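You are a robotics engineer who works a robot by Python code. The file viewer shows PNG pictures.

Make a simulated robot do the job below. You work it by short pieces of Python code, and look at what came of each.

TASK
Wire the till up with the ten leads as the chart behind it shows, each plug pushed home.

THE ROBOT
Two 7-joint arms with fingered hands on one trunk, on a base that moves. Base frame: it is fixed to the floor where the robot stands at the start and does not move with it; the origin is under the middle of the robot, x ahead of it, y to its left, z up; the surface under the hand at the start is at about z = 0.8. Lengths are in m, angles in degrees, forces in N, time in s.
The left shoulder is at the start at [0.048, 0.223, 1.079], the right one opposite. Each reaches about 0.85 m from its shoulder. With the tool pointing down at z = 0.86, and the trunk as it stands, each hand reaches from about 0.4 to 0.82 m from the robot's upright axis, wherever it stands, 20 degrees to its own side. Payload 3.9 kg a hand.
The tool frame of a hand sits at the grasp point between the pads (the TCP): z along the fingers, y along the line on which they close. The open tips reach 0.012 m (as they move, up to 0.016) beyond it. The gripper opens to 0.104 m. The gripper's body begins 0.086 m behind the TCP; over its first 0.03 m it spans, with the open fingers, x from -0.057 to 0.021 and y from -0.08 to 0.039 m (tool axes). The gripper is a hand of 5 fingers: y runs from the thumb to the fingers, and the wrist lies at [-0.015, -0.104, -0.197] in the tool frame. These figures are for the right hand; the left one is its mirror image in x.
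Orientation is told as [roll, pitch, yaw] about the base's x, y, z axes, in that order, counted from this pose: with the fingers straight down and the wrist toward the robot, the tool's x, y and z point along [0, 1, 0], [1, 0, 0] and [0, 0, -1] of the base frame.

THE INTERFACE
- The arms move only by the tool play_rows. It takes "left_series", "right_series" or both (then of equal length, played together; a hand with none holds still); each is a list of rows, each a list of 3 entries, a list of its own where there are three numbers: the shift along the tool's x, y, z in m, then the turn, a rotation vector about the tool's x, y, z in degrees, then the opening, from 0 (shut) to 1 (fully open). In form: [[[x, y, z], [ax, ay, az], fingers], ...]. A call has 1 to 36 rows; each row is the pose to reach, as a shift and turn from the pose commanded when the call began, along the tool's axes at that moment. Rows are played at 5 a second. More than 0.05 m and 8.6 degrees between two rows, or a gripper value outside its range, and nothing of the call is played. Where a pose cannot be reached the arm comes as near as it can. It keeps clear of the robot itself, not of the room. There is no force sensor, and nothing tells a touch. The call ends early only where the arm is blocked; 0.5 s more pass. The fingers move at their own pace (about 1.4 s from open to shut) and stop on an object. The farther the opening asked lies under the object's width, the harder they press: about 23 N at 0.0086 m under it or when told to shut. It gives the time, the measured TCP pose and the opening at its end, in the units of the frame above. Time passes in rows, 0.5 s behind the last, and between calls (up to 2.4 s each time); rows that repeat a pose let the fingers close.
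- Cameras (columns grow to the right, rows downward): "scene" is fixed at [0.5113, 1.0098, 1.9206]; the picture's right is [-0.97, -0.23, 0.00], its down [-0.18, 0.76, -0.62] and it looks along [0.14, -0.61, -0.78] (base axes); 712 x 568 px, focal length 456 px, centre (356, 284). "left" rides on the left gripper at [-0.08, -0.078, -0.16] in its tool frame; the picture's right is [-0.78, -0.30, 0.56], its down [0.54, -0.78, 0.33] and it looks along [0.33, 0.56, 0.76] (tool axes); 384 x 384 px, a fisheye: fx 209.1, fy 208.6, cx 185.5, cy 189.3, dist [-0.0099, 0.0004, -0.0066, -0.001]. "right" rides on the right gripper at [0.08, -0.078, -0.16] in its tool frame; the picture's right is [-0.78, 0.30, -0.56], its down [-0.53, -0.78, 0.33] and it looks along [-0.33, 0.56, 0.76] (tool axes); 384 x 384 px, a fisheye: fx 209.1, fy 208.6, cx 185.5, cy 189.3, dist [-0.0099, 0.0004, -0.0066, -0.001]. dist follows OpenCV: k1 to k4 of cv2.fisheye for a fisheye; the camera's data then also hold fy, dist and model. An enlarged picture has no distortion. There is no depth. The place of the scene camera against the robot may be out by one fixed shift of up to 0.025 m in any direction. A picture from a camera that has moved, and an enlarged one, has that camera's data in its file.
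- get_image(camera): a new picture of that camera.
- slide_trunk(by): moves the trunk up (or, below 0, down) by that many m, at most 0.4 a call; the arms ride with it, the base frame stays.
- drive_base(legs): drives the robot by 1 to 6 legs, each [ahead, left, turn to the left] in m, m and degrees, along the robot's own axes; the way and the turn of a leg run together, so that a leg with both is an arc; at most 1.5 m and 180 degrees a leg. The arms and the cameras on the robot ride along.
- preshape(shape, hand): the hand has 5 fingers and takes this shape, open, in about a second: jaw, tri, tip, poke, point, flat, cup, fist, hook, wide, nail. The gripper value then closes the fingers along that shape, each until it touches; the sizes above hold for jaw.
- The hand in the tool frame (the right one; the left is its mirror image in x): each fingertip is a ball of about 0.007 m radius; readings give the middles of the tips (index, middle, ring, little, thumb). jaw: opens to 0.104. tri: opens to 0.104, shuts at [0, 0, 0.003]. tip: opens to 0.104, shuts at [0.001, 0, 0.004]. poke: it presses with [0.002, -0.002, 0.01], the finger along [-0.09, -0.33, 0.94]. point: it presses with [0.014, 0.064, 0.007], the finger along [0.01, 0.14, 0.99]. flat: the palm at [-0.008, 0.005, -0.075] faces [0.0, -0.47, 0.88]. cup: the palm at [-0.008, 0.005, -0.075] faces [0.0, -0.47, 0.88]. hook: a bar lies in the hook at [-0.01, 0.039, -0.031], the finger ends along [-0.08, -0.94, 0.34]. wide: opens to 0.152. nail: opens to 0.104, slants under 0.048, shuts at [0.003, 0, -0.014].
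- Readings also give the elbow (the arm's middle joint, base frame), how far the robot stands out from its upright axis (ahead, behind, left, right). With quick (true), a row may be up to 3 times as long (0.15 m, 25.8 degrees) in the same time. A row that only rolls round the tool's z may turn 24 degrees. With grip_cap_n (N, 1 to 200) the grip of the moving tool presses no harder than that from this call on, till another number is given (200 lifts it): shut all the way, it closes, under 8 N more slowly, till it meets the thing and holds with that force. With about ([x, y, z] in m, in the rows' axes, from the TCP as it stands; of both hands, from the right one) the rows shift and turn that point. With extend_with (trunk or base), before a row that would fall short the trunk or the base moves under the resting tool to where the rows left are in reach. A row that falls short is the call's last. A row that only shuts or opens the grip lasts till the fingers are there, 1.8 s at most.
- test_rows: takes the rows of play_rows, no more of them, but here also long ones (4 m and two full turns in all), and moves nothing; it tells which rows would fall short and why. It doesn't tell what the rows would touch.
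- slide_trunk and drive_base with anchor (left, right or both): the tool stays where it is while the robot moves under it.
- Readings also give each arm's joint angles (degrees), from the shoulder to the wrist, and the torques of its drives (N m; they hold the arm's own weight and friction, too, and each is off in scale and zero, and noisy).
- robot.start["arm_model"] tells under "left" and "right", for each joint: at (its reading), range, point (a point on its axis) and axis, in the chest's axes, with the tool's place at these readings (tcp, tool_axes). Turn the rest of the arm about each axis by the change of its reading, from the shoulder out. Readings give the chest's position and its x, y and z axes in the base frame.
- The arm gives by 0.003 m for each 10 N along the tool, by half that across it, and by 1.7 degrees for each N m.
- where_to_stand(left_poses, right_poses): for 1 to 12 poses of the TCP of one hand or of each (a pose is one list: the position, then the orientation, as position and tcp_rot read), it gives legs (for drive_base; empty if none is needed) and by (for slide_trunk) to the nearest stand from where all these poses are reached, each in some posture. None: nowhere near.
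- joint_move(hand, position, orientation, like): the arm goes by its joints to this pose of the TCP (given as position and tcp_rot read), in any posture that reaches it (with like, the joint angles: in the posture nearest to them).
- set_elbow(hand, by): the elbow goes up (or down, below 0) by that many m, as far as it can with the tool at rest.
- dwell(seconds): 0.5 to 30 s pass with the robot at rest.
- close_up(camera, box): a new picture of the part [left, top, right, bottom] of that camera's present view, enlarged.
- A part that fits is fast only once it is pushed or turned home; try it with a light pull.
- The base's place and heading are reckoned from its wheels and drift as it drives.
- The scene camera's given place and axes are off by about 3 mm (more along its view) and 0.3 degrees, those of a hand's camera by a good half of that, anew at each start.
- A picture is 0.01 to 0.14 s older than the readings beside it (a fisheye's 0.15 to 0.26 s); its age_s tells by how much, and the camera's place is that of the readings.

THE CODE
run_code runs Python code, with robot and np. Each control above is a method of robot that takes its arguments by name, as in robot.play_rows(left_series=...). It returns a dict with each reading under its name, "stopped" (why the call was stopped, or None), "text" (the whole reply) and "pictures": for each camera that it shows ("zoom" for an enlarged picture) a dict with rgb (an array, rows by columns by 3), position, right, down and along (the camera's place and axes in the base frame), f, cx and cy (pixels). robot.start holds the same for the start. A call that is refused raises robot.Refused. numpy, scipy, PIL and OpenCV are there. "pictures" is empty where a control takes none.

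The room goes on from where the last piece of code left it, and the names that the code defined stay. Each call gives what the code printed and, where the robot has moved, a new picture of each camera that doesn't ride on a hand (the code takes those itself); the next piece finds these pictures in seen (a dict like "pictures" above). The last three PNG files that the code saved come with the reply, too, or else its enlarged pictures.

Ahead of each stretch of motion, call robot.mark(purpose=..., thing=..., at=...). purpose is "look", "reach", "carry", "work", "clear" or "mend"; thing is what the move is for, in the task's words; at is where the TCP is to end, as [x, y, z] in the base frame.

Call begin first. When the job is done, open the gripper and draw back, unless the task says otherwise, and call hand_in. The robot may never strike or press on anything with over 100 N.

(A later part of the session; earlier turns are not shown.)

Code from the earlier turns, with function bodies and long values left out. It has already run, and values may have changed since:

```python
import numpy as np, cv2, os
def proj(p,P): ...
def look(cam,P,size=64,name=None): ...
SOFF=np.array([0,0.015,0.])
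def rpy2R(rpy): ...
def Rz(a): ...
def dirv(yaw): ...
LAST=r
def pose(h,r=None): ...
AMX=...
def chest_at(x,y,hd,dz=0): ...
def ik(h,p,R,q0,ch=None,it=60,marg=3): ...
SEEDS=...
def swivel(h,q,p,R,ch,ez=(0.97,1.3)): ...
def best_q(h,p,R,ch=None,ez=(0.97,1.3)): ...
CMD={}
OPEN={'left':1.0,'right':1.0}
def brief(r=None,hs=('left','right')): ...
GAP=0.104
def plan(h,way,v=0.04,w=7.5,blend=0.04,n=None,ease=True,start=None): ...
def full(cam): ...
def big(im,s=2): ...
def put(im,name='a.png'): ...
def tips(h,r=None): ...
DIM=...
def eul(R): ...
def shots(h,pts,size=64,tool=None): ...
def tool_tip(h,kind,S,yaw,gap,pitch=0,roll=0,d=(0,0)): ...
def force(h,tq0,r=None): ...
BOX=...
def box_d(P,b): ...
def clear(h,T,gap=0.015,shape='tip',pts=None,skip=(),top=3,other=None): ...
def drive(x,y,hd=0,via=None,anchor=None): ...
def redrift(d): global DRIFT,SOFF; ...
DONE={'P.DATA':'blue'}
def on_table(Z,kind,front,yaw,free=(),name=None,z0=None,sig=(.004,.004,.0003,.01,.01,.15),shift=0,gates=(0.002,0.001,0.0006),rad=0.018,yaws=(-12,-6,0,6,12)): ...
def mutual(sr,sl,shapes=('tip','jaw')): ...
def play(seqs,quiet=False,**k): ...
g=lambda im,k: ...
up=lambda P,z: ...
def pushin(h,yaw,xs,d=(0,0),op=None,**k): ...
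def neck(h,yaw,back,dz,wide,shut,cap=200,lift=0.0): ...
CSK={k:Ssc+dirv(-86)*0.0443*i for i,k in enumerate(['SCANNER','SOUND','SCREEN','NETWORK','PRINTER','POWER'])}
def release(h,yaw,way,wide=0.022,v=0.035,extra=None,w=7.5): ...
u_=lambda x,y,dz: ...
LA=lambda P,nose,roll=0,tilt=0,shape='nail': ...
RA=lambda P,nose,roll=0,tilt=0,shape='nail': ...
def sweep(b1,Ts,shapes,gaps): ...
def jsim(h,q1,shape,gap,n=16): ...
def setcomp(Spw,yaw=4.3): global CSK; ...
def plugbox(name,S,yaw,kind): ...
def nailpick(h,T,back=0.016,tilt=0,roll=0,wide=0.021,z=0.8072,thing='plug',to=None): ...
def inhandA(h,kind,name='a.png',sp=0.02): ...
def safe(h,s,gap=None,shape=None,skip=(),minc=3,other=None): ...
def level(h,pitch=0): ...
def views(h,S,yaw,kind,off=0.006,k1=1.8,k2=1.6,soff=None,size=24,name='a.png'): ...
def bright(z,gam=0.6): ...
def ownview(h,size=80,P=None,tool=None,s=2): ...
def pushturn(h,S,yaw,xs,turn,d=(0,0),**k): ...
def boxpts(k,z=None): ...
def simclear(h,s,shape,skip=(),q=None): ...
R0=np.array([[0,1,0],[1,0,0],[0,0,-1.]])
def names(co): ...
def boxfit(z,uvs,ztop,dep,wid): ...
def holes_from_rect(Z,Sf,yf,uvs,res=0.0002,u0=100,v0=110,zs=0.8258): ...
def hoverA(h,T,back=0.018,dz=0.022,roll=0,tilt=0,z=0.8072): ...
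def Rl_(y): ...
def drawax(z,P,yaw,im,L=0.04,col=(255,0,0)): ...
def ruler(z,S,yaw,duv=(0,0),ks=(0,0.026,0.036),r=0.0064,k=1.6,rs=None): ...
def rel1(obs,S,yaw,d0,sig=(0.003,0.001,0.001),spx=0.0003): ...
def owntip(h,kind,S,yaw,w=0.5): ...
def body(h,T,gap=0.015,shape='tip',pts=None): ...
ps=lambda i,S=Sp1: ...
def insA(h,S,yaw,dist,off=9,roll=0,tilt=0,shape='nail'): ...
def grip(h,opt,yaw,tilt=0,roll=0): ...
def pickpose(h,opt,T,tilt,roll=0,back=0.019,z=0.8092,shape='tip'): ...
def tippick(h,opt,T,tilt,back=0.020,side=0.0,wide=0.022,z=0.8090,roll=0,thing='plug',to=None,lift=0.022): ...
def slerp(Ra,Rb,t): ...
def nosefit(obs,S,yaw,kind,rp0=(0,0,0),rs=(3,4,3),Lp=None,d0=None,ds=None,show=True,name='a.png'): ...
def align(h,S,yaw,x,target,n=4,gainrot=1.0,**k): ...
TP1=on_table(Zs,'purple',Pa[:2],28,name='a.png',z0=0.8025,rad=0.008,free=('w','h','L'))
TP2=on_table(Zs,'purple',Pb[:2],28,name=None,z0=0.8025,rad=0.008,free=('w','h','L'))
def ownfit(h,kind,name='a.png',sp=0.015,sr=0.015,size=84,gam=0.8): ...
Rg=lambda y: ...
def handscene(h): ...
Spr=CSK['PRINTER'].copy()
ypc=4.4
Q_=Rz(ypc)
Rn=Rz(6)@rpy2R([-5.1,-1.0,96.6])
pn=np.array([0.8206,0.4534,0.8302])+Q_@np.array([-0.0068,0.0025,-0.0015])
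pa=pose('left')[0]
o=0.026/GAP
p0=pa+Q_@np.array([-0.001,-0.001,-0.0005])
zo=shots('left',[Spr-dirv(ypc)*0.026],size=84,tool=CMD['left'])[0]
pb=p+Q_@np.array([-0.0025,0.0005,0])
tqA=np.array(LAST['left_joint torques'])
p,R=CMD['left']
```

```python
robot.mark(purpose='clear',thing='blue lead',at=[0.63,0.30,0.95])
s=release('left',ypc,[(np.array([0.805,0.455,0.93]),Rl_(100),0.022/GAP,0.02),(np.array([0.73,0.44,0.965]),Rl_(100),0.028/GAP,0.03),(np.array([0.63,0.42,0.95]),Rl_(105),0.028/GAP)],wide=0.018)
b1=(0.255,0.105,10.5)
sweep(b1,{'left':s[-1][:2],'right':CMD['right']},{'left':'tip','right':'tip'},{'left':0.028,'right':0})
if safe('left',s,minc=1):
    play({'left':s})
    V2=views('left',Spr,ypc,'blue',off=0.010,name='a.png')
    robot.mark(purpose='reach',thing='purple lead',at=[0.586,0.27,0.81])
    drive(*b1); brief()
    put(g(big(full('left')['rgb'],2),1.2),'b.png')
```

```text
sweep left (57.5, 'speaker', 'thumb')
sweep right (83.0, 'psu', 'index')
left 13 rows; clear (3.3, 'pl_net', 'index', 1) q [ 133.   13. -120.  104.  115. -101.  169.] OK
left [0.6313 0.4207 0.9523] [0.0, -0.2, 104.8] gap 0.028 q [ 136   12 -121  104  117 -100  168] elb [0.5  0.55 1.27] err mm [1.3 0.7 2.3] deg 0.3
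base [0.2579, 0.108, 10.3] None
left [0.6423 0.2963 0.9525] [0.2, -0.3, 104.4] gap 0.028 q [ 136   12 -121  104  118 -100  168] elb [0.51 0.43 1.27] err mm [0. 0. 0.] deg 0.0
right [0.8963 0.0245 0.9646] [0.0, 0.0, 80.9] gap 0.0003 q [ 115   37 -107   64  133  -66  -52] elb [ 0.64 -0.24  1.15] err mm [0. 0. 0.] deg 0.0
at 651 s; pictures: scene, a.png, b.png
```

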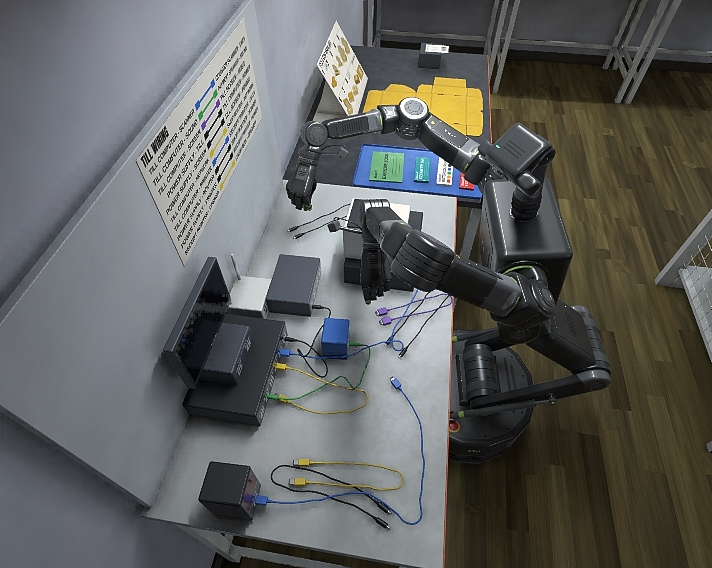

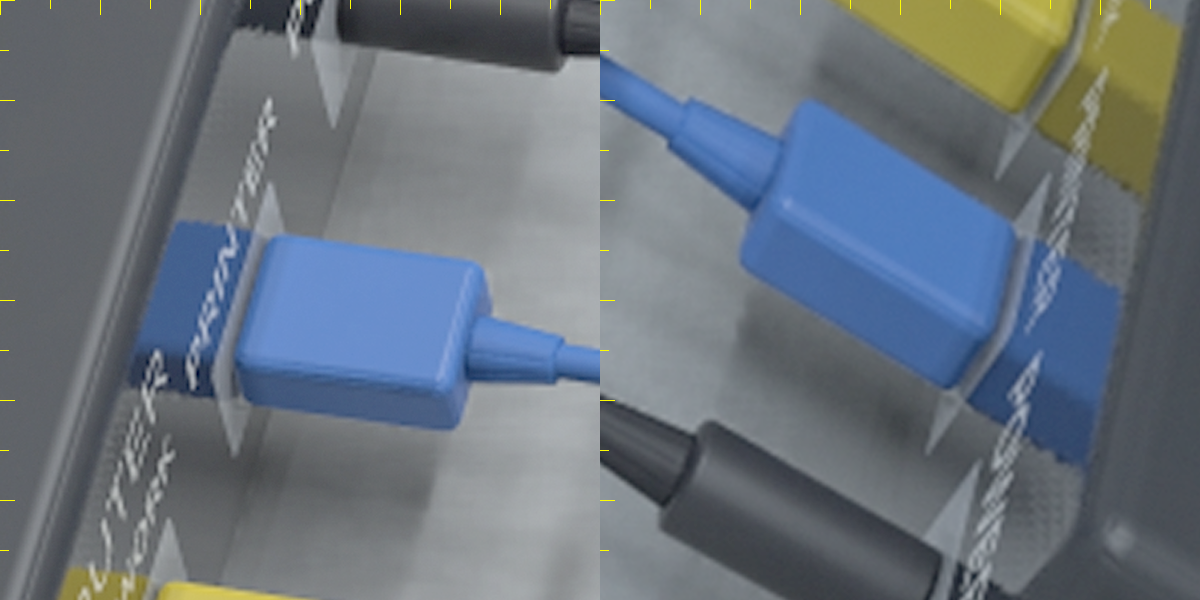

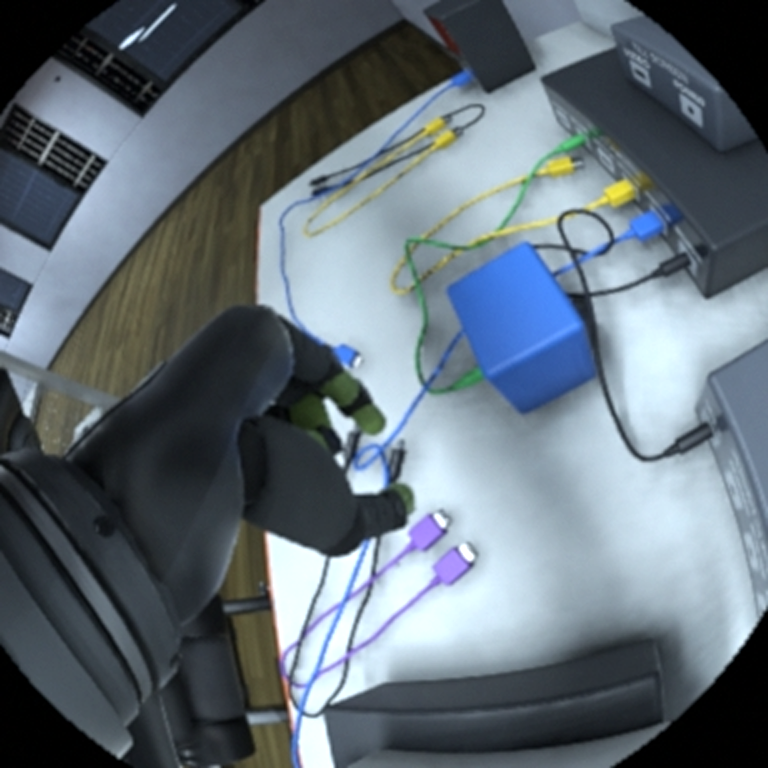

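```python
DONE['PC.PRINTER']='blue'; plugbox('pcpr',Spr,ypc,'blue')
Zs=shots('left',[(TP1[0]+TP2[0])/2-[0.008,0.004,0]],size=72,tool=pose('left'))
TP1b=on_table(Zs,'purple',TP1[0][:2],31,name='a.png',z0=0.8025,rad=0.012)
TP2b=on_table(Zs,'purple',TP2[0][:2],33,name=None,z0=0.8025,rad=0.012)
print(TP1b[0]-TP1[0],TP2b[0]-TP2[0])
zs_=look('scene',np.array([0.58,0.30,0.81])-SOFF,100); zs2=dict(zs_); zs2['position']=np.array(zs_['position'])+SOFF
put(g(zs_['rgb'],1.25),'b.png')
for tl in (0,4,7):
    for dy in (0,8):
        Tq=(TP1b[0],Rz(dy)@TP1b[1]); print(tl,dy,clear('left',pickpose('left','A',Tq,tl),0.026,'tip',skip=('table',)))
print(BOX['printer'])
zr=shots('right',[np.array([0.65,0.13,1.0])],size=120,tool=pose('right'))[0]; put(big(g(zr['rgb'],1.1),2),'c.png')
```

```text
purple front [0.6001 0.2775 0.8074] rpy [ 0.1  0.  30.8] (214, 0.18, array([], dtype=float64)) {}
purple front [0.6183 0.247  0.8075] rpy [-0.1 -0.1 32.9] (209, 0.18, array([], dtype=float64)) {}
[-0.0019 -0.0011 -0.0003] [ 0.0007  0.0002 -0.0002]
0 0 [(2.6, 'printer', 'wrist'), (31.3, 'paper', 'wrist'), (52.1, 'cash', 'wrist')]
0 8 [(6.1, 'printer', 'wrist'), (35.2, 'paper', 'wrist'), (52.0, 'cash', 'wrist')]
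4 0 [(-3.9, 'printer', 'wrist'), (26.2, 'paper', 'wrist'), (48.0, 'cash', 'wrist')]
4 8 [(-2.0, 'printer', 'wrist'), (26.7, 'paper', 'wrist'), (47.1, 'cash', 'wrist')]
7 0 [(-8.7, 'printer', 'wrist'), (23.9, 'paper', 'wrist'), (44.6, 'cash', 'wrist')]
7 8 [(-8.1, 'printer', 'wrist'), (21.0, 'paper', 'wrist'), (43.2, 'cash', 'wrist')]
((np.float64(0.5704708893626708), np.float64(0.11791188566015813)), 3.2, 0.178, 0.14, 0.886, 1.014)
at 656 s; pictures: a.png, b.png, c.png
```

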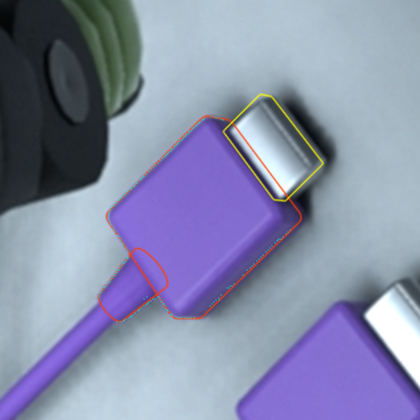

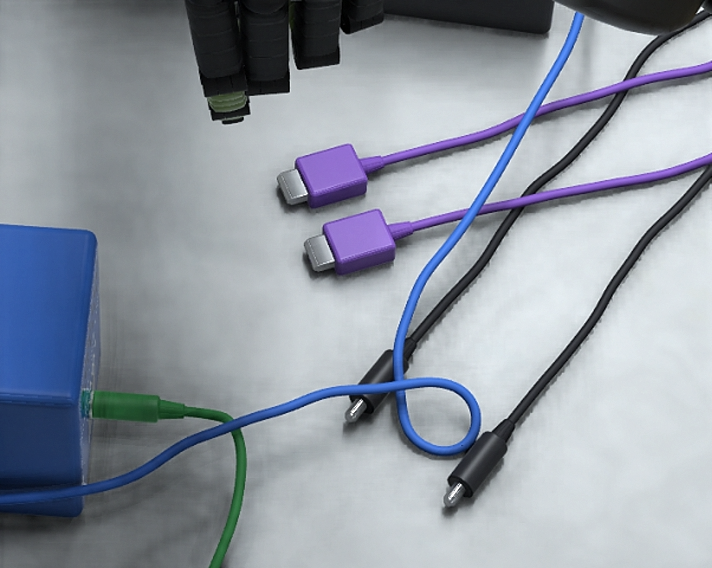

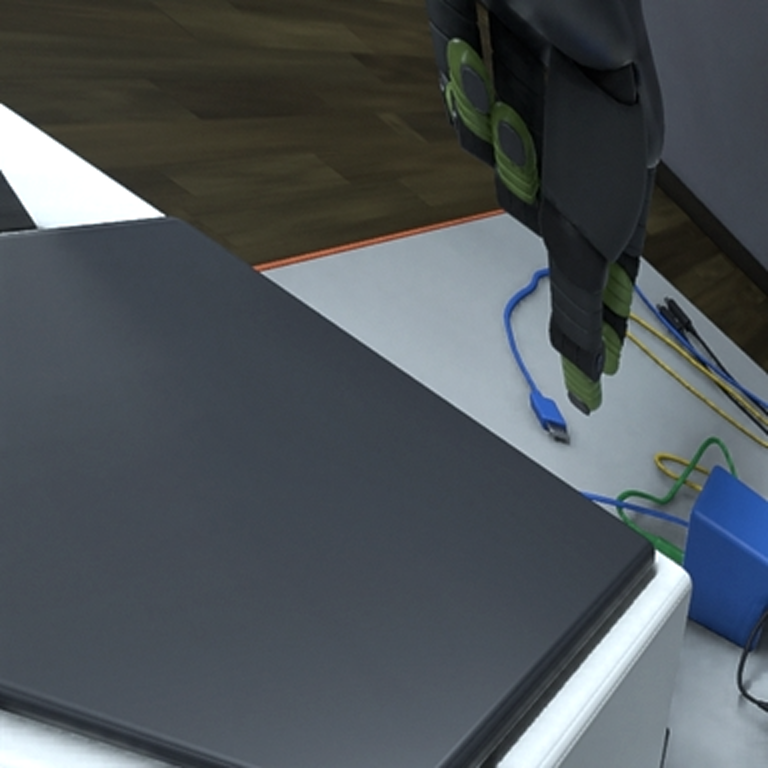

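```python
Tq=(TP1b[0],TP1b[1]); 
Tg=pickpose('left','A',(Tq[0],Rz(4)@Tq[1]),0,back=0.0205)
s=plan('left',[(Tg[0]+[0.005,0.008,0.075],Tg[1],0.029/GAP,0.02),(Tg[0]+[0,0.002,0.026],Tg[1],0.029/GAP)])
sr=plan('right',[(np.array([0.885,0.17,0.975]),rpy2R([0,0,81]),0.0)],n=len(s))
mutual(sr,s,('tip','tip'))
robot.mark(purpose='reach',thing='purple lead',at=[float(v) for v in Tg[0]])
if safe('left',s,minc=2) and safe('right',sr):
    tq0=np.array(LAST['left_joint torques'])
    play({'left':s,'right':sr})
    Zs=shots('left',[TP1b[0]-dirv(31)*0.008+dirv(-59)*0.012],size=100,tool=CMD['left'])
    TP1c=on_table(Zs,'purple',TP1b[0][:2],31,name='a.png',z0=0.8025,rad=0.005)
    TP2c=on_table(Zs,'purple',TP2b[0][:2],33,name=None,z0=0.8025,rad=0.005)
    print(np.round(TP1c[1].T@(TP2c[0]-TP1c[0])*1000,1))
    zr=shots('right',[np.array([0.63,0.14,1.02])],size=120,tool=pose('right'))[0]; put(big(g(zr['rgb'],1.1),2),'c.png')
```

```text
mutual (134.1, 'other wrist', 'cam')
left 6 rows; clear (9.6, 'printer', 'wrist', 5) q [ 142.   -9. -144.  105.  146.  -74.  169.] NOT OK left hand would fall short: row 5, 6 (row 5: joint 3, 7 at its end (1 is at the shoulder); short by 0.019 m and 0.0 degrees; another posture of the arm reaches the last pose; with extend_with the robot looks for a place from which the rows are in reach)
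left fingertips at the last pose, as now bent
at 657 s; pictures: scene
```

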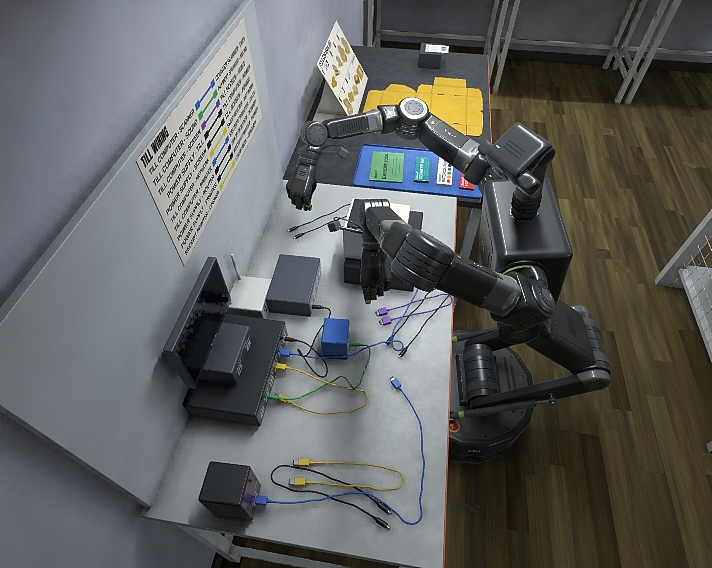

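```python
print(best_q('left',*CMD['left'])[:2],best_q('left',*CMD['left'])[2][3]); b=best_q('left',*s[-1][:2]); print(b[:2],b[2][3]); print(AMX['left']['rng'])
print(clear('left',s[-1][:2],0.029,'tip',pts=b[2]))
```

```text
(np.float64(7.563192395146217), array([ 141.6729,    8.3047, -128.0444,  104.0508,  121.9305,  -94.2542,  164.4368])) [0.4997 0.4055 1.2961]
(np.float64(14.331964757146665), array([ 114.9593,   12.2613, -116.053 ,  108.8729,  114.8034,  -97.9275, -157.668 ])) [0.5633 0.4384 1.1662]
[[ -66.  170.]
 [ -23.  147.]
 [-147.  147.]
 [   2.  144.]
 [-164.  164.]
 [-115.  115.]
 [-172.  172.]]
[(9.6, 'printer', 'wrist'), (27.7, 'table', 'index'), (34.2, 'paper', 'wrist')]
at 657 s; pictures: none, as the robot has not moved
```

```python
def best_q(h,p,R,ch=None,ez=(0.97,1.3),seed=None):
    p=np.array(p,float); best=None
    for s_ in ([seed] if seed is not None else [])+list(SEEDS if seed is None else []):
        q,e,w=ik(h,p,R,s_,ch)
        if e<1e-3 and q[5]<0:
            return swivel(h,q,p,R,ch,ez)
    return best
def stands3(tasks,xs,ys,hs,dz=0,top=8,pairs=()):
    """tasks: (hand,T,shape,seed)"""
    out=[]
    for hd in hs:
        for x in xs:
            for y in ys:
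                ch=chest_at(x,y,hd,dz); sc=[];B=[];cl=[];qs=[]
                for h,T_,shape,seed in tasks:
                    b=best_q(h,T_[0],T_[1],ch,ez=(1.0,1.35),seed=seed)
                    if b is None or b[0]<0: break
                    sc.append(b[0]); qs.append(b[1][6]); S,N=body(h,T_,0.01,shape,b[2]); B.append((S,N)); A_=S[N=='arm']
                    cl.append(min((box_d(A_[:,:3],bx)-A_[:,3]).min() for bx in BOX.values())*1000)
                else:
                    for i,j in pairs:
                        cl.append((np.linalg.norm(B[i][0][:,None,:3]-B[j][0][None,:,:3],axis=2)-B[i][0][:,None,3]-B[j][0][None,:,3]).min()*1000)
                    out.append((min(min(sc),min(cl)+10),x,y,hd,np.round(sc),np.round(cl),np.round(qs)))
    out.sort(key=lambda a:-a[0])
    for o in out[:top]: print(round(o[0]),np.round(o[1:4],3),o[4],o[5],'q7',o[6])
qLA=np.array([105,10,-110,80,75,-100,150.]); qRA=qLA*[1,1,1,1,1,1,1]
stands3([('left',Tg,'tip',qLA)],[0.05,0.12,0.19,0.26],[-0.15,-0.05,0.03,0.11,0.2],[0,10,25],top=14)
```

```text
19 [ 0.12 -0.15 25.  ] [19.] [30.] q7 [144.]
18 [ 0.05 -0.15 10.  ] [18.] [29.] q7 [142.]
18 [ 0.12 -0.05 25.  ] [18.] [38.] q7 [154.]
17 [ 0.12 -0.15 10.  ] [17.] [38.] q7 [155.]
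16 [ 0.19 -0.15 25.  ] [16.] [39.] q7 [156.]
16 [ 0.05 -0.05 10.  ] [16.] [37.] q7 [152.]
16 [ 0.05 -0.15  0.  ] [16.] [35.] q7 [149.]
14 [ 0.05  0.03 10.  ] [14.] [41.] q7 [158.]
12 [ 0.12 -0.15  0.  ] [12.] [41.] q7 [160.]
12 [ 0.05 -0.05  0.  ] [12.] [41.] q7 [160.]
12 [ 0.05  0.11 10.  ] [12.] [43.] q7 [160.]
12 [ 0.12  0.03 25.  ] [12.] [43.] q7 [160.]
8 [ 0.19 -0.15 10.  ] [8.] [43.] q7 [164.]
8 [ 0.26 -0.15 25.  ] [8.] [42.] q7 [164.]
at 657 s; pictures: none, as the robot has not moved
```

```python
b1=(0.09,-0.01,16)
robot.mark(purpose='reach',thing='purple lead',at=[float(v) for v in Tg[0]])
sr=plan('right',[(CMD['right'][0]+[-0.01,0,0.105],CMD['right'][1],0.0)])
sweep(b1,{'left':CMD['left'],'right':sr[-1][:2]},{'left':'tip','right':'tip'},{'left':0.028,'right':0})
if safe('right',sr):
    play({'right':sr}); drive(*b1); brief()
    s=plan('left',[(Tg[0]+[-0.01,0.012,0.09],Tg[1],0.029/GAP,0.03),(Tg[0]+[0,0.004,0.035],Tg[1],0.029/GAP)])
    mutual([CMD['right']+(0.0,)]*len(s),s,('tip','tip'))
    safe('left',s,minc=2)
    s_=s+plan('left',[(Tg[0],Tg[1],0.029/GAP)],start=s[-1]); safe('left',s_,minc=0)
```

```text
sweep left (67.4, 'speaker', 'index')
sweep right (44.8, 'printer', 'index')
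right 5 rows; clear (121.3, 'printer', 'thumb', 0) q [ 124.   34. -105.   58.  135.  -77.  -48.] OK
right [0.8868 0.0265 1.0703] [0.0, 0.1, 81.0] gap 0.0003 q [ 124   34 -104   57  135  -78  -48] elb [ 0.63 -0.22  1.19] err mm [0.5 2.  0.7] deg 0.1
base [0.088, -0.0084, 16.4] None
left [0.4538 0.219  0.9516] [0.2, -0.1, 110.3] gap 0.028 q [ 136   12 -121  104  118 -100  168] elb [0.31 0.34 1.27] err mm [0. 0. 0.] deg 0.0
right [ 0.7229 -0.0273  1.0698] [0.0, 0.1, 86.9] gap 0.0003 q [ 124   34 -104   57  134  -78  -48] elb [ 0.49 -0.3   1.2 ] err mm [0. 0. 0.] deg 0.0
mutual (142.9, 'other wrist', 'index')
left 7 rows; clear (15.4, 'printer', 'wrist', 6) q [ 114.    2. -131.   62.  111.  -99.  157.] OK
left 10 rows; clear (1.7, 'table', 'index', 9) q [ 111.    1. -132.   61.  110.  -97.  158.] OK
at 663 s; pictures: scene
```

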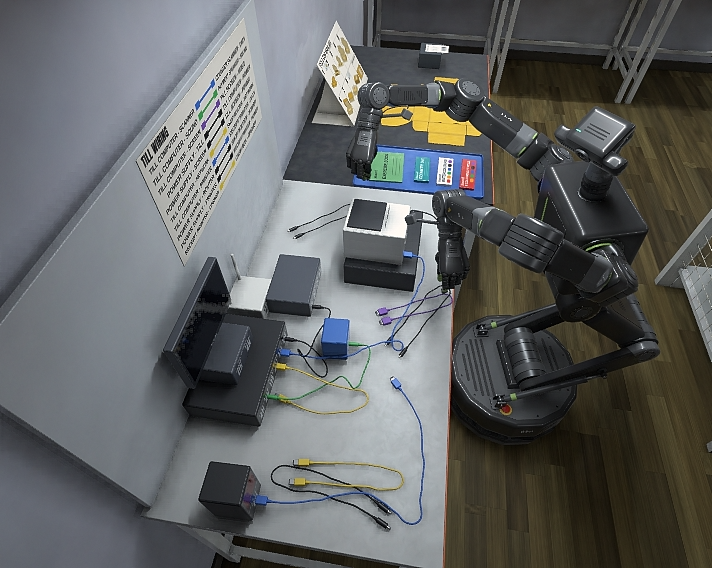

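```python
Zs=shots('left',[(TP1b[0]+TP2b[0])/2-[0.008,0.004,0]],size=80,tool=pose('left'))
TP1c=on_table(Zs,'purple',TP1b[0][:2],31,name='b.png',z0=0.8025,rad=0.016)
dd=TP1c[0]-TP1b[0]; print(dd)
if np.linalg.norm(dd)<0.02:
    redrift(dd); Tg=pickpose('left','A',(TP1c[0],Rz(4)@TP1c[1]),0,back=0.0205)
    s=plan('left',[(Tg[0]+[-0.01,0.012,0.09],Tg[1],0.029/GAP,0.03),(Tg[0]+[0,0.003,0.03],Tg[1],0.029/GAP)])
    if safe('left',s):
        play({'left':s})
        Zs=shots('left',[TP1c[0]-dirv(31)*0.008+dirv(-59)*0.012],size=100,tool=CMD['left'])
        TP1d=on_table(Zs,'purple',TP1c[0][:2],31,name='a.png',z0=0.8025,rad=0.005)
        TP2d=on_table(Zs,'purple',(TP2b[0]+dd)[:2],33,name=None,z0=0.8025,rad=0.005)
        print(np.round(TP1d[1].T@(TP2d[0]-TP1d[0])*1000,1))
        zr=shots('right',[np.array([0.63,0.14,1.02])],size=120,tool=pose('right'))[0]; put(big(g(zr['rgb'],1.1),2),'c.png')
```

```text
purple front [0.6019 0.2812 0.8076] rpy [-0.1  0.1 30.9] (163, 0.2, array([], dtype=float64)) {}
[0.0019 0.0037 0.0001]
drift now [-0.0087  0.0061  0.    ]
left 8 rows; clear (12.2, 'printer', 'wrist', 7) q [ 114.    2. -131.   62.  111.  -99.  156.] OK
left [0.585  0.2722 0.8422] [-0.2, -0.3, 124.7] gap 0.029 q [ 113    3 -128   62  108 -101  158] elb [0.38 0.31 1.15] err mm [ 0.3  0.  -0.5] deg 0.4
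purple front [0.6002 0.2815 0.8077] rpy [-0.1  0.3 30.2] (236, 0.15, array([], dtype=float64)) {}
purple front [0.6182 0.2517 0.8075] rpy [-0.1  0.  33.1] (217, 0.12, array([], dtype=float64)) {}
[  0.6 -34.8  -0.3]
at 671 s; pictures: scene, b.png, a.png, c.png
```

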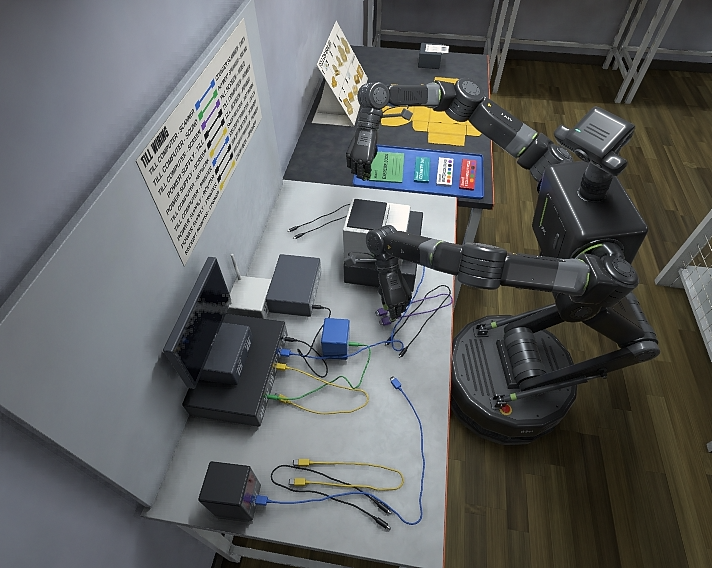

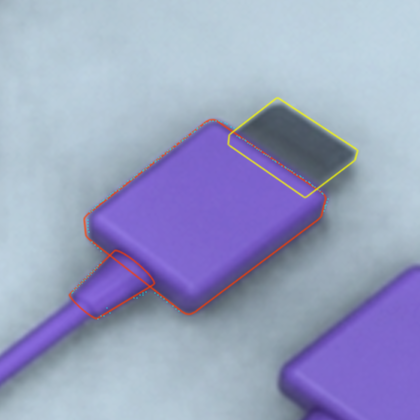

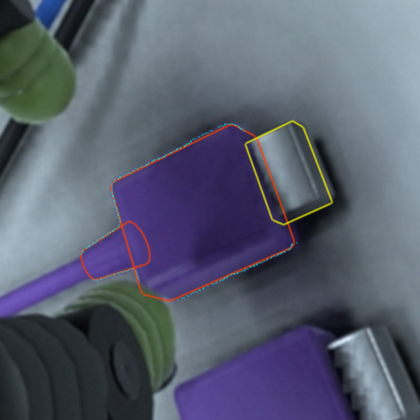

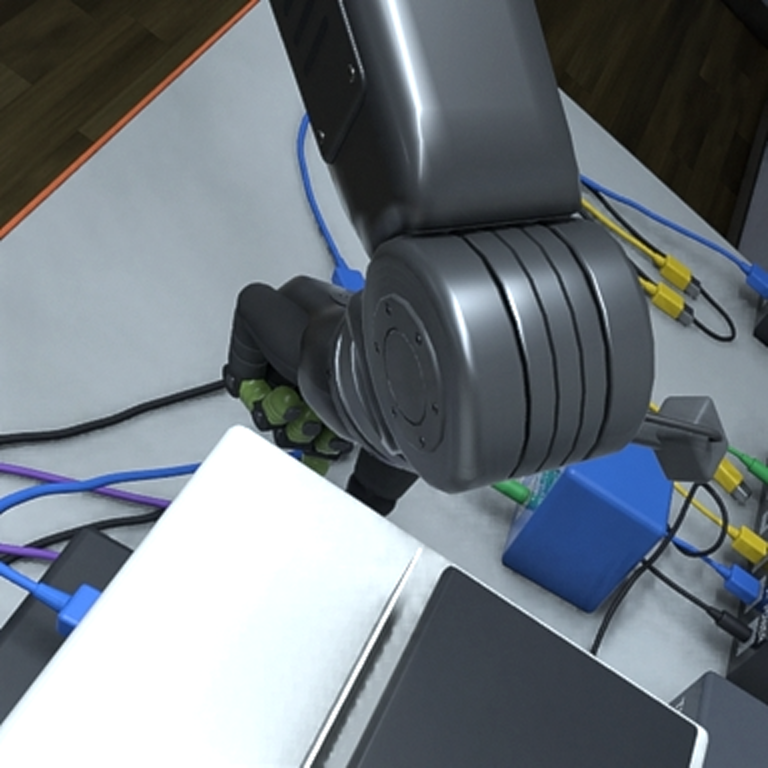

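```python
P_=TP1d[0]-dirv(30.2)*0.020; Tq=(P_+dirv(33.5)*0.020,Rz(33.5))
tippick('left','A',Tq,0,back=0.020,side=0.003,wide=0.026,z=0.8088,thing='purple lead',to=CSK['SCREEN']-dirv(4.4)*0.02)
T=ownfit('left','purple',sp=0.04)
```

```text
down: force [-0.3 -0.8 -0.6] tips z [0.8094 0.8109] lag [-0.4 -1.   1.2]
gap 0.0139 [-0.0009, 0.0141, 0.0045] [-0.0008, -0.0156, 0.0025]
purple front [0.5994 0.2841 0.8299] rpy [-0.2  0.3 30.2] (166, 0.16) pinch in plug frame [-20.4  -0.4   0.8]
at 678 s; pictures: scene, a.png
```

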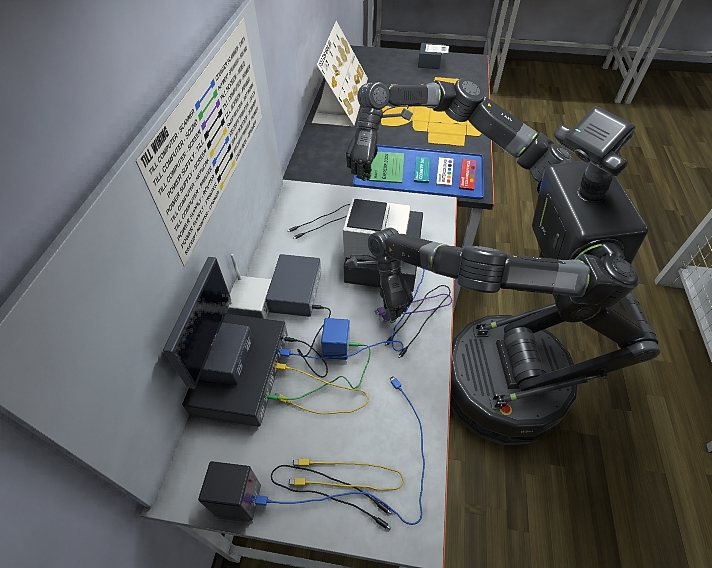

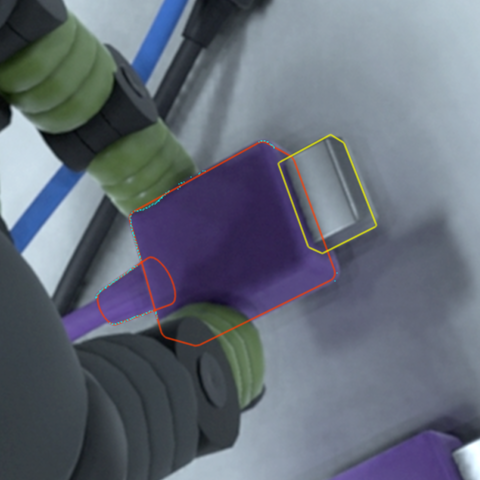

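```python
p,R=CMD['left']
robot.mark(purpose='carry',thing='purple lead',at=[float(x) for x in CSK['SCREEN']-dirv(4.4)*0.04])
s=plan('left',[(p+[0.005,0.008,0.05],R,0.0,0.03),(np.array([0.60,0.29,0.985]),Rl_(112),0.0)])
b1=(0.245,0.17,10)
sweep(b1,{'left':s[-1][:2],'right':CMD['right']},{'left':'tip','right':'tip'},{'left':0.014,'right':0})
mutual([CMD['right']+(0.0,)]*len(s),s,('tip','tip'))
if safe('left',s,gap=0.014):
    play({'left':s}); drive(*b1); brief()
    zs_=look('scene',np.array([0.62,0.33,0.85])-SOFF,200); put(g(zs_['rgb'],1.2),'b.png')
    put(g(big(full('left')['rgb'],2),1.2),'a.png')
```

```text
sweep left (80.0, 'speaker', 'index')
sweep right (44.8, 'printer', 'index')
mutual (145.0, 'other wrist', 'index')
left 6 rows; clear (18.2, 'printer', 'wrist', 0) q [ 126.    6. -124.   61.  105. -108.  138.] OK
left [0.5994 0.289  0.9855] [0.1, 0.0, 111.9] gap 0.0139 q [ 126    5 -124   62  106 -108  138] elb [0.34 0.31 1.22] err mm [-0.6 -1.   0.5] deg 0.1
base [0.2474, 0.1671, 9.5] None
left [0.7906 0.4037 0.9854] [0.0, -0.1, 105.3] gap 0.0139 q [ 126    5 -124   62  106 -108  138] elb [0.54 0.46 1.22] err mm [0. 0. 0.] deg 0.0
right [0.875  0.0746 1.0709] [0.0, 0.0, 80.1] gap 0.0003 q [ 124   34 -104   57  134  -78  -48] elb [ 0.61 -0.17  1.2 ] err mm [0. 0. 0.] deg 0.0
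at 684 s; pictures: scene, b.png, a.png
```

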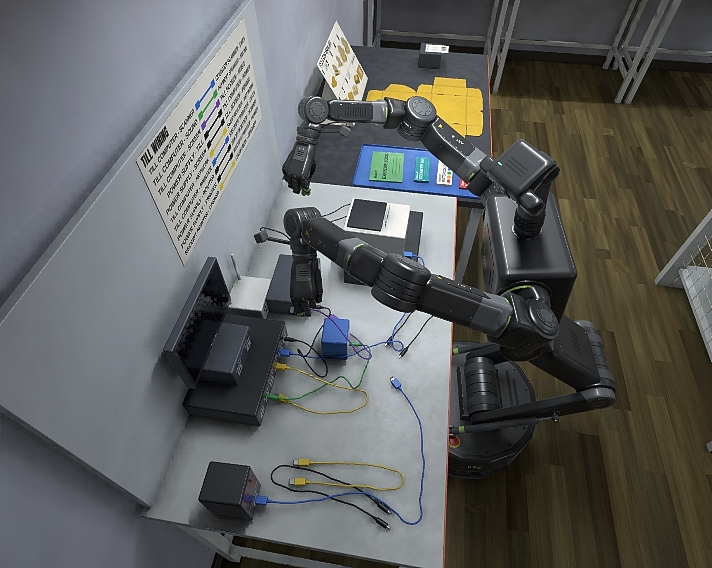

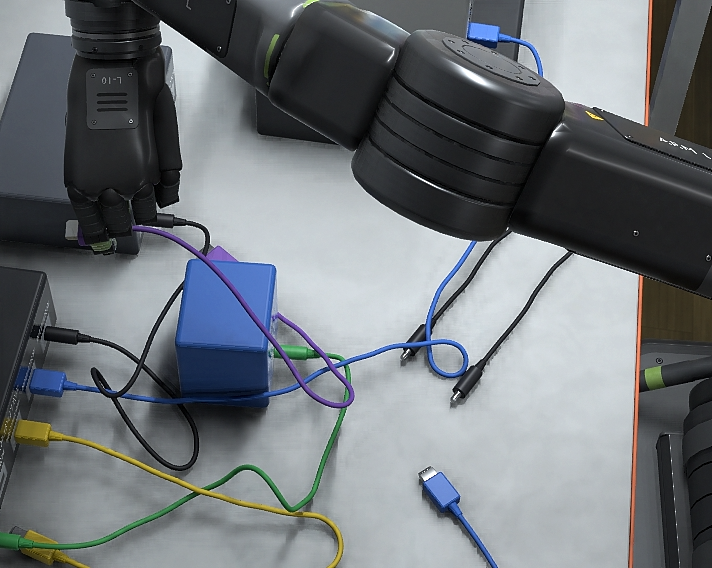

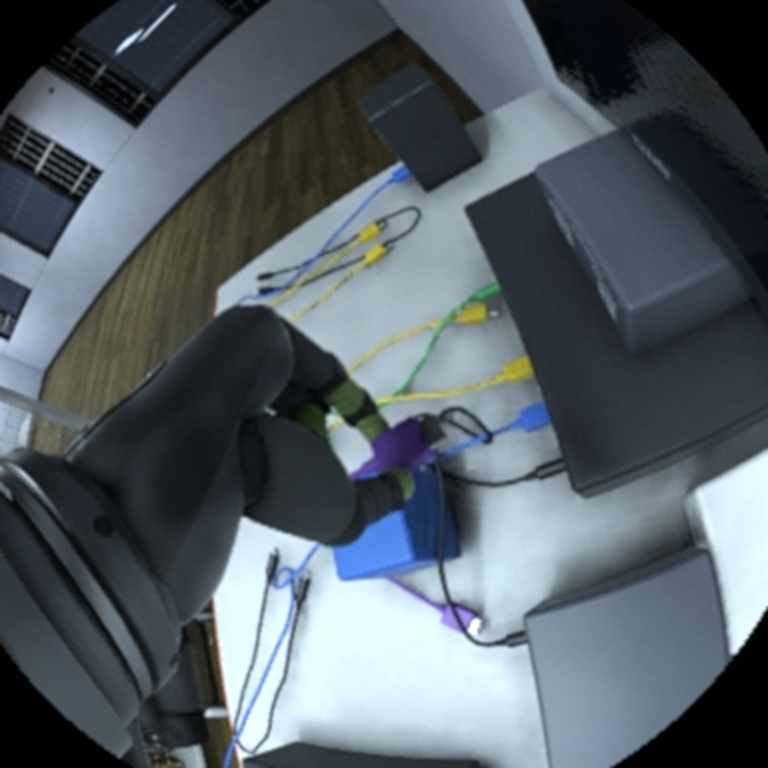

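```python
Sest=CSK['NETWORK'].copy()
Zs=shots('left',[Sest-dirv(4.4)*0.015],size=64,tool=pose('left'))
Tn_=on_table(Zs,'yellow',Sest[:2],4.4,name='a.png',z0=0.8257-DIM['yellow']['h'],rad=0.012,yaws=(0,),sig=(.004,.004,.0003,.005,.005,.02))
print(Tn_[0]-Sest)
Zr=shots('right',[Sest-dirv(4.4)*0.015],size=40,tool=pose('right'))
put(big(g(Zr[0]['rgb'],1.3),2),'b.png')
```

```text
yellow front [0.8513 0.497  0.8258] rpy [-0.1  0.   4.2] (247, 0.16, array([], dtype=float64)) {}
[ 0.0025 -0.0009  0.0001]
at 687 s; pictures: a.png, b.png
```

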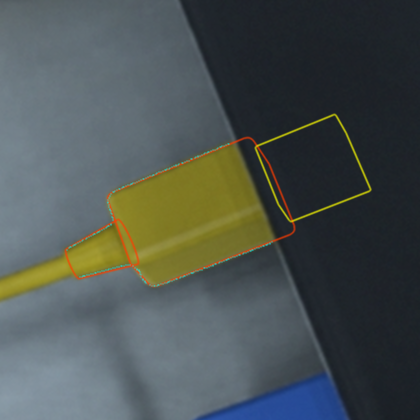

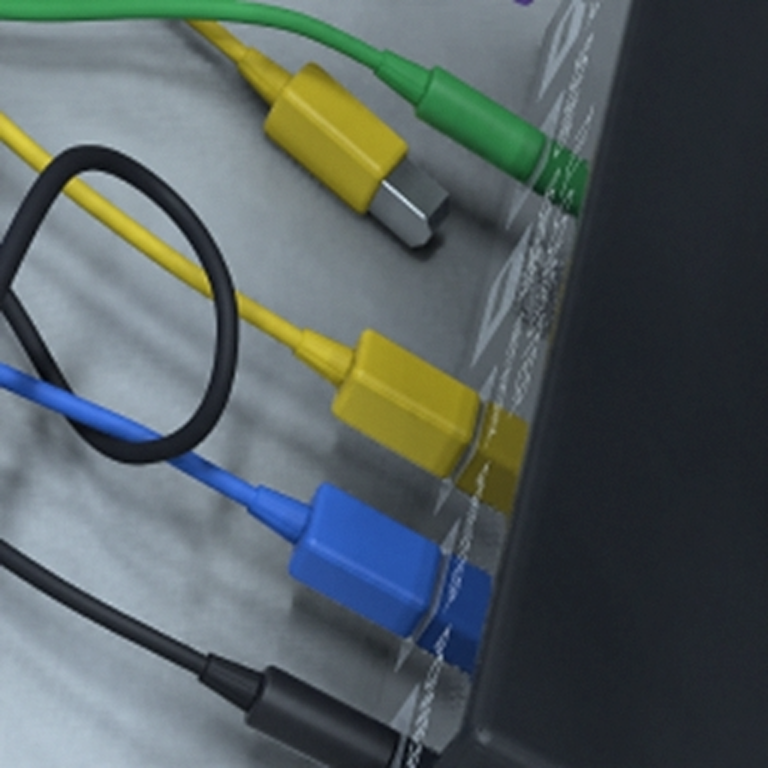

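```python
redrift([0.0006,-0.0046]); setcomp(np.array([0.8513,0.497,0.8257])-dirv(94.4)*0.0443*2,4.4)
for nm,k,kind in (('sound','SOUND','green'),('net','NETWORK','yellow'),('pcpr','PRINTER','blue'),('pcpower','POWER','black')): plugbox(nm,CSK[k],4.4,kind)
Ssc=CSK['SCREEN'].copy()
T=ownfit('left','purple',sp=0.04,name='b.png')
Tt=tool_tip('left','purple',Ssc,ypc,0.011); print(eul(Tt[1]@R0.T),clear('left',tool_tip('left','purple',Ssc,ypc,-0.009),0.014,'tip',top=4))
s=plan('left',[(np.array([0.795,0.52,0.965]),Tt[1],0.0,0.03),(Tt[0]+[0,0,0.06],Tt[1],0.0,0.025),(Tt[0],Tt[1],0.0)])
sr=plan('right',[(np.array([0.888,0.215,0.975]),rpy2R([0,0,81]),0.0)],n=len(s))
mutual(sr,s,('tip','tip'))
if safe('left',s,gap=0.014) and safe('right',sr):
    play({'left':s,'right':sr})
    V=views('left',Ssc,ypc,'purple',off=0.014)
```

```text
drift now [-0.0081  0.0015  0.    ]
purple front [0.8104 0.4084 0.9811] rpy [-0.1  0.1 14.4] (222, 0.17) pinch in plug frame [-19.   -0.3   0.6]
[-0.1 -0.2 95.3] [(4.0, 'comp', 'index'), (7.6, 'pl_sound', 'index'), (9.1, 'pl_net', 'thumb'), (19.0, 'table', 'index')]
mutual (145.9, 'other wrist', 'index')
left 9 rows; clear (7.6, 'pl_sound', 'index', 8) q [ 114.   19. -133.   68.   90.  -86.  129.] OK
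right 9 rows; clear (79.9, 'printer', 'arm', 8) q [ 114.   18. -105.   52.  133.  -64.  -44.] OK
left [0.8076 0.5378 0.83  ] [-0.1, -0.2, 95.5] gap 0.0138 q [ 111   22 -125   68   84  -91  130] elb [0.54 0.55 1.14] err mm [-0.1 -0.6  0. ] deg 0.2
right [0.8882 0.2153 0.9757] [-0.2, 0.0, 81.1] gap 0.0003 q [ 113   19 -103   53  131  -64  -44] elb [ 0.65 -0.08  1.16] err mm [0.2 0.3 0.7] deg 0.2
at 695 s; pictures: scene, b.png, a.png
```

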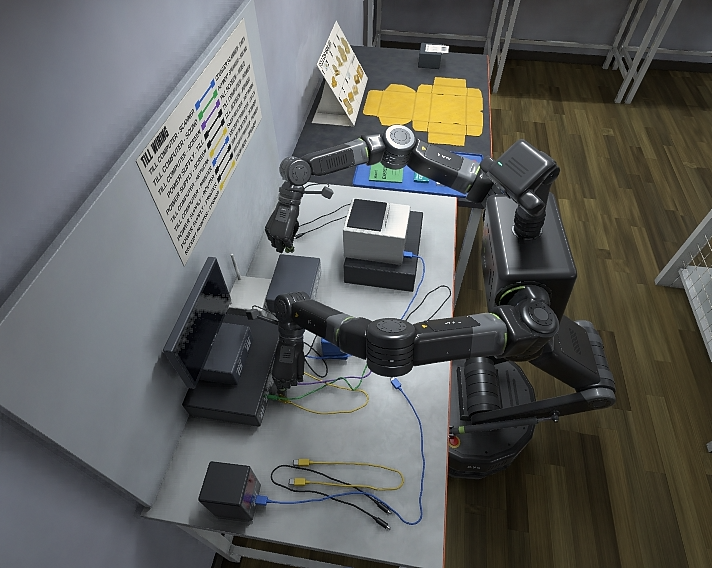

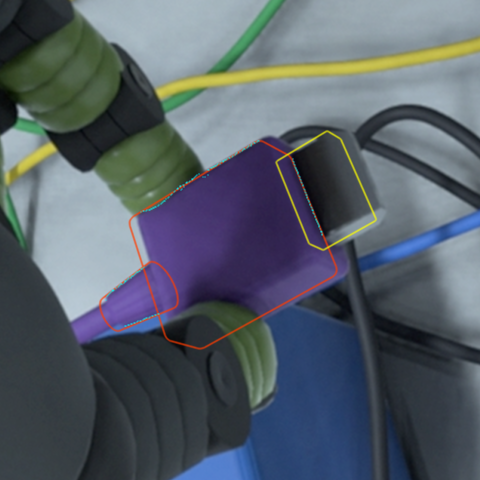

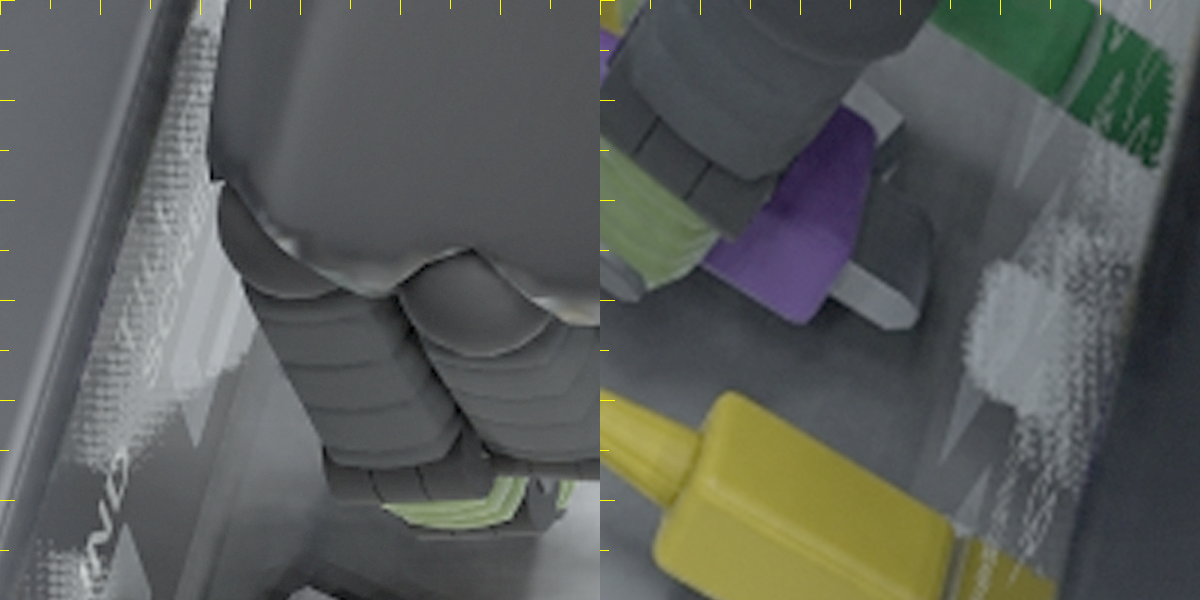

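```python
tool=CMD['left']
Zn=shots('left',[CSK['NETWORK']-dirv(4.4)*0.024],size=64,tool=tool); Zn=[bright(z) for z in Zn]
Tn_=on_table(Zn,'yellow',CSK['NETWORK'][:2],4.4,name='c.png',z0=0.8257-DIM['yellow']['h'],rad=0.005,yaws=(0,),sig=(.004,.004,.0002,.005,.005,.01))
print('yellow offset',np.round(Rz(4.4).T@(Tn_[0]-CSK['NETWORK'])*1000,1))
zo=bright(shots('left',[Ssc-dirv(4.4)*0.028],size=72,tool=tool)[0]); put(big(zo['rgb'],2),'b.png')
x=nosefit([(V[1],(401,325.5),[((1,1,1),(328,212)),((1,-1,1),(306,296)),((0,-1,1),(248,261)),((1,-1,-1),(288,330)),((0,-1,-1),(229,294))])],Ssc,ypc,'purple',rs=(2,3,2),d0=(-0.013,0,0),ds=(3,2,2))
```

```text
yellow front [0.8501 0.4975 0.8258] rpy [-0.2  0.1  4.2] (310, 0.18, array([], dtype=float64)) {}
yellow offset [-1.1  0.6  0.1]
prism front (in,left,up) mm [-10.8  -0.2  -0.2] rpy [-1.5 -0.9  0.6] +- [0.3 1.5 1.2 1.5 1.5 1. ] dims [6.7 6.9 2.4] rms px 0.7
at 699 s; pictures: c.png, b.png, a.png
```

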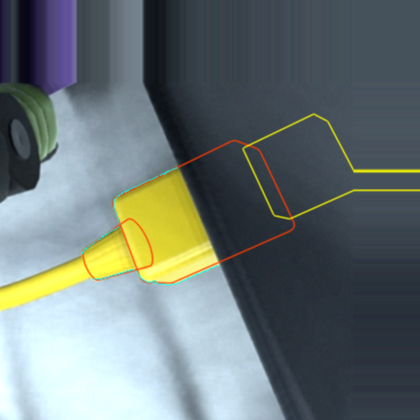

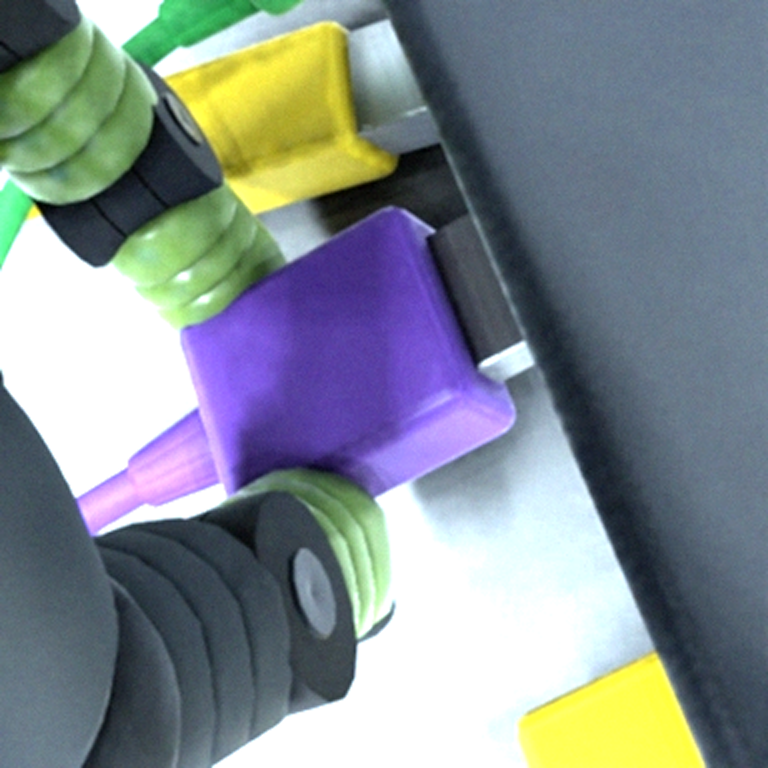

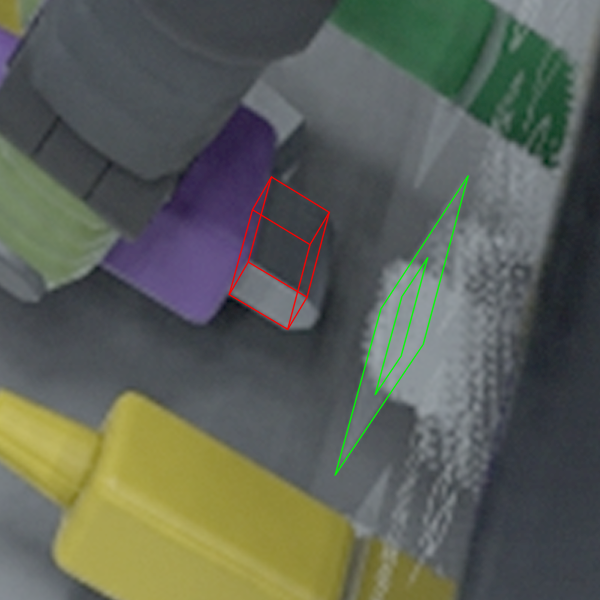

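```python
hh=proj(zo,Ssc+Rz(4.4)@np.array([-0.0011,0.0006,0.0001]))
k2=lambda u,v:((u-0.5)/2,(v-0.5)/2)
z2=dict(zo)
obs=[(V[1],(401,325.5),[((1,1,1),(328,212)),((1,-1,1),(306,296)),((0,-1,1),(248,261)),((1,-1,-1),(288,330)),((0,-1,-1),(229,294))]),
     (z2,hh,[((0,1,1),k2(428,238)),((0,-1,1),k2(478,365)),((0,-1,-1),k2(500,383))])]
x=nosefit(obs,Ssc,ypc,'purple',rs=(2,3,2),show=False)
```

```text
prism front (in,left,up) mm [-10.9  -0.6   0.1] rpy [-2.1 -1.2  0.2] +- [0.1 0.3 0.3 1.3 1.4 0.8] dims [6.5 6.9 2.3] rms px 1.1
at 699 s; pictures: none, as the robot has not moved
```

```python
robot.mark(purpose='work',thing='purple lead',at=[float(x) for x in CMD['left'][0]+dirv(ypc)*0.018])
tqA=np.array(LAST['left_joint torques'])
align('left',Ssc,ypc,x,(-4.5,0,0),gainrot=0.7)
V=views('left',Ssc,ypc,'purple',off=0.008)
```

```text
left [0.8137 0.5391 0.8298] [0.8, -1.6, 94.9] gap 0.0134 q [ 110   20 -125   65   83  -91  128] elb [0.55 0.54 1.13] err mm [-0.3 -0.4 -0.5] deg 0.3
at 701 s; pictures: scene, a.png
```

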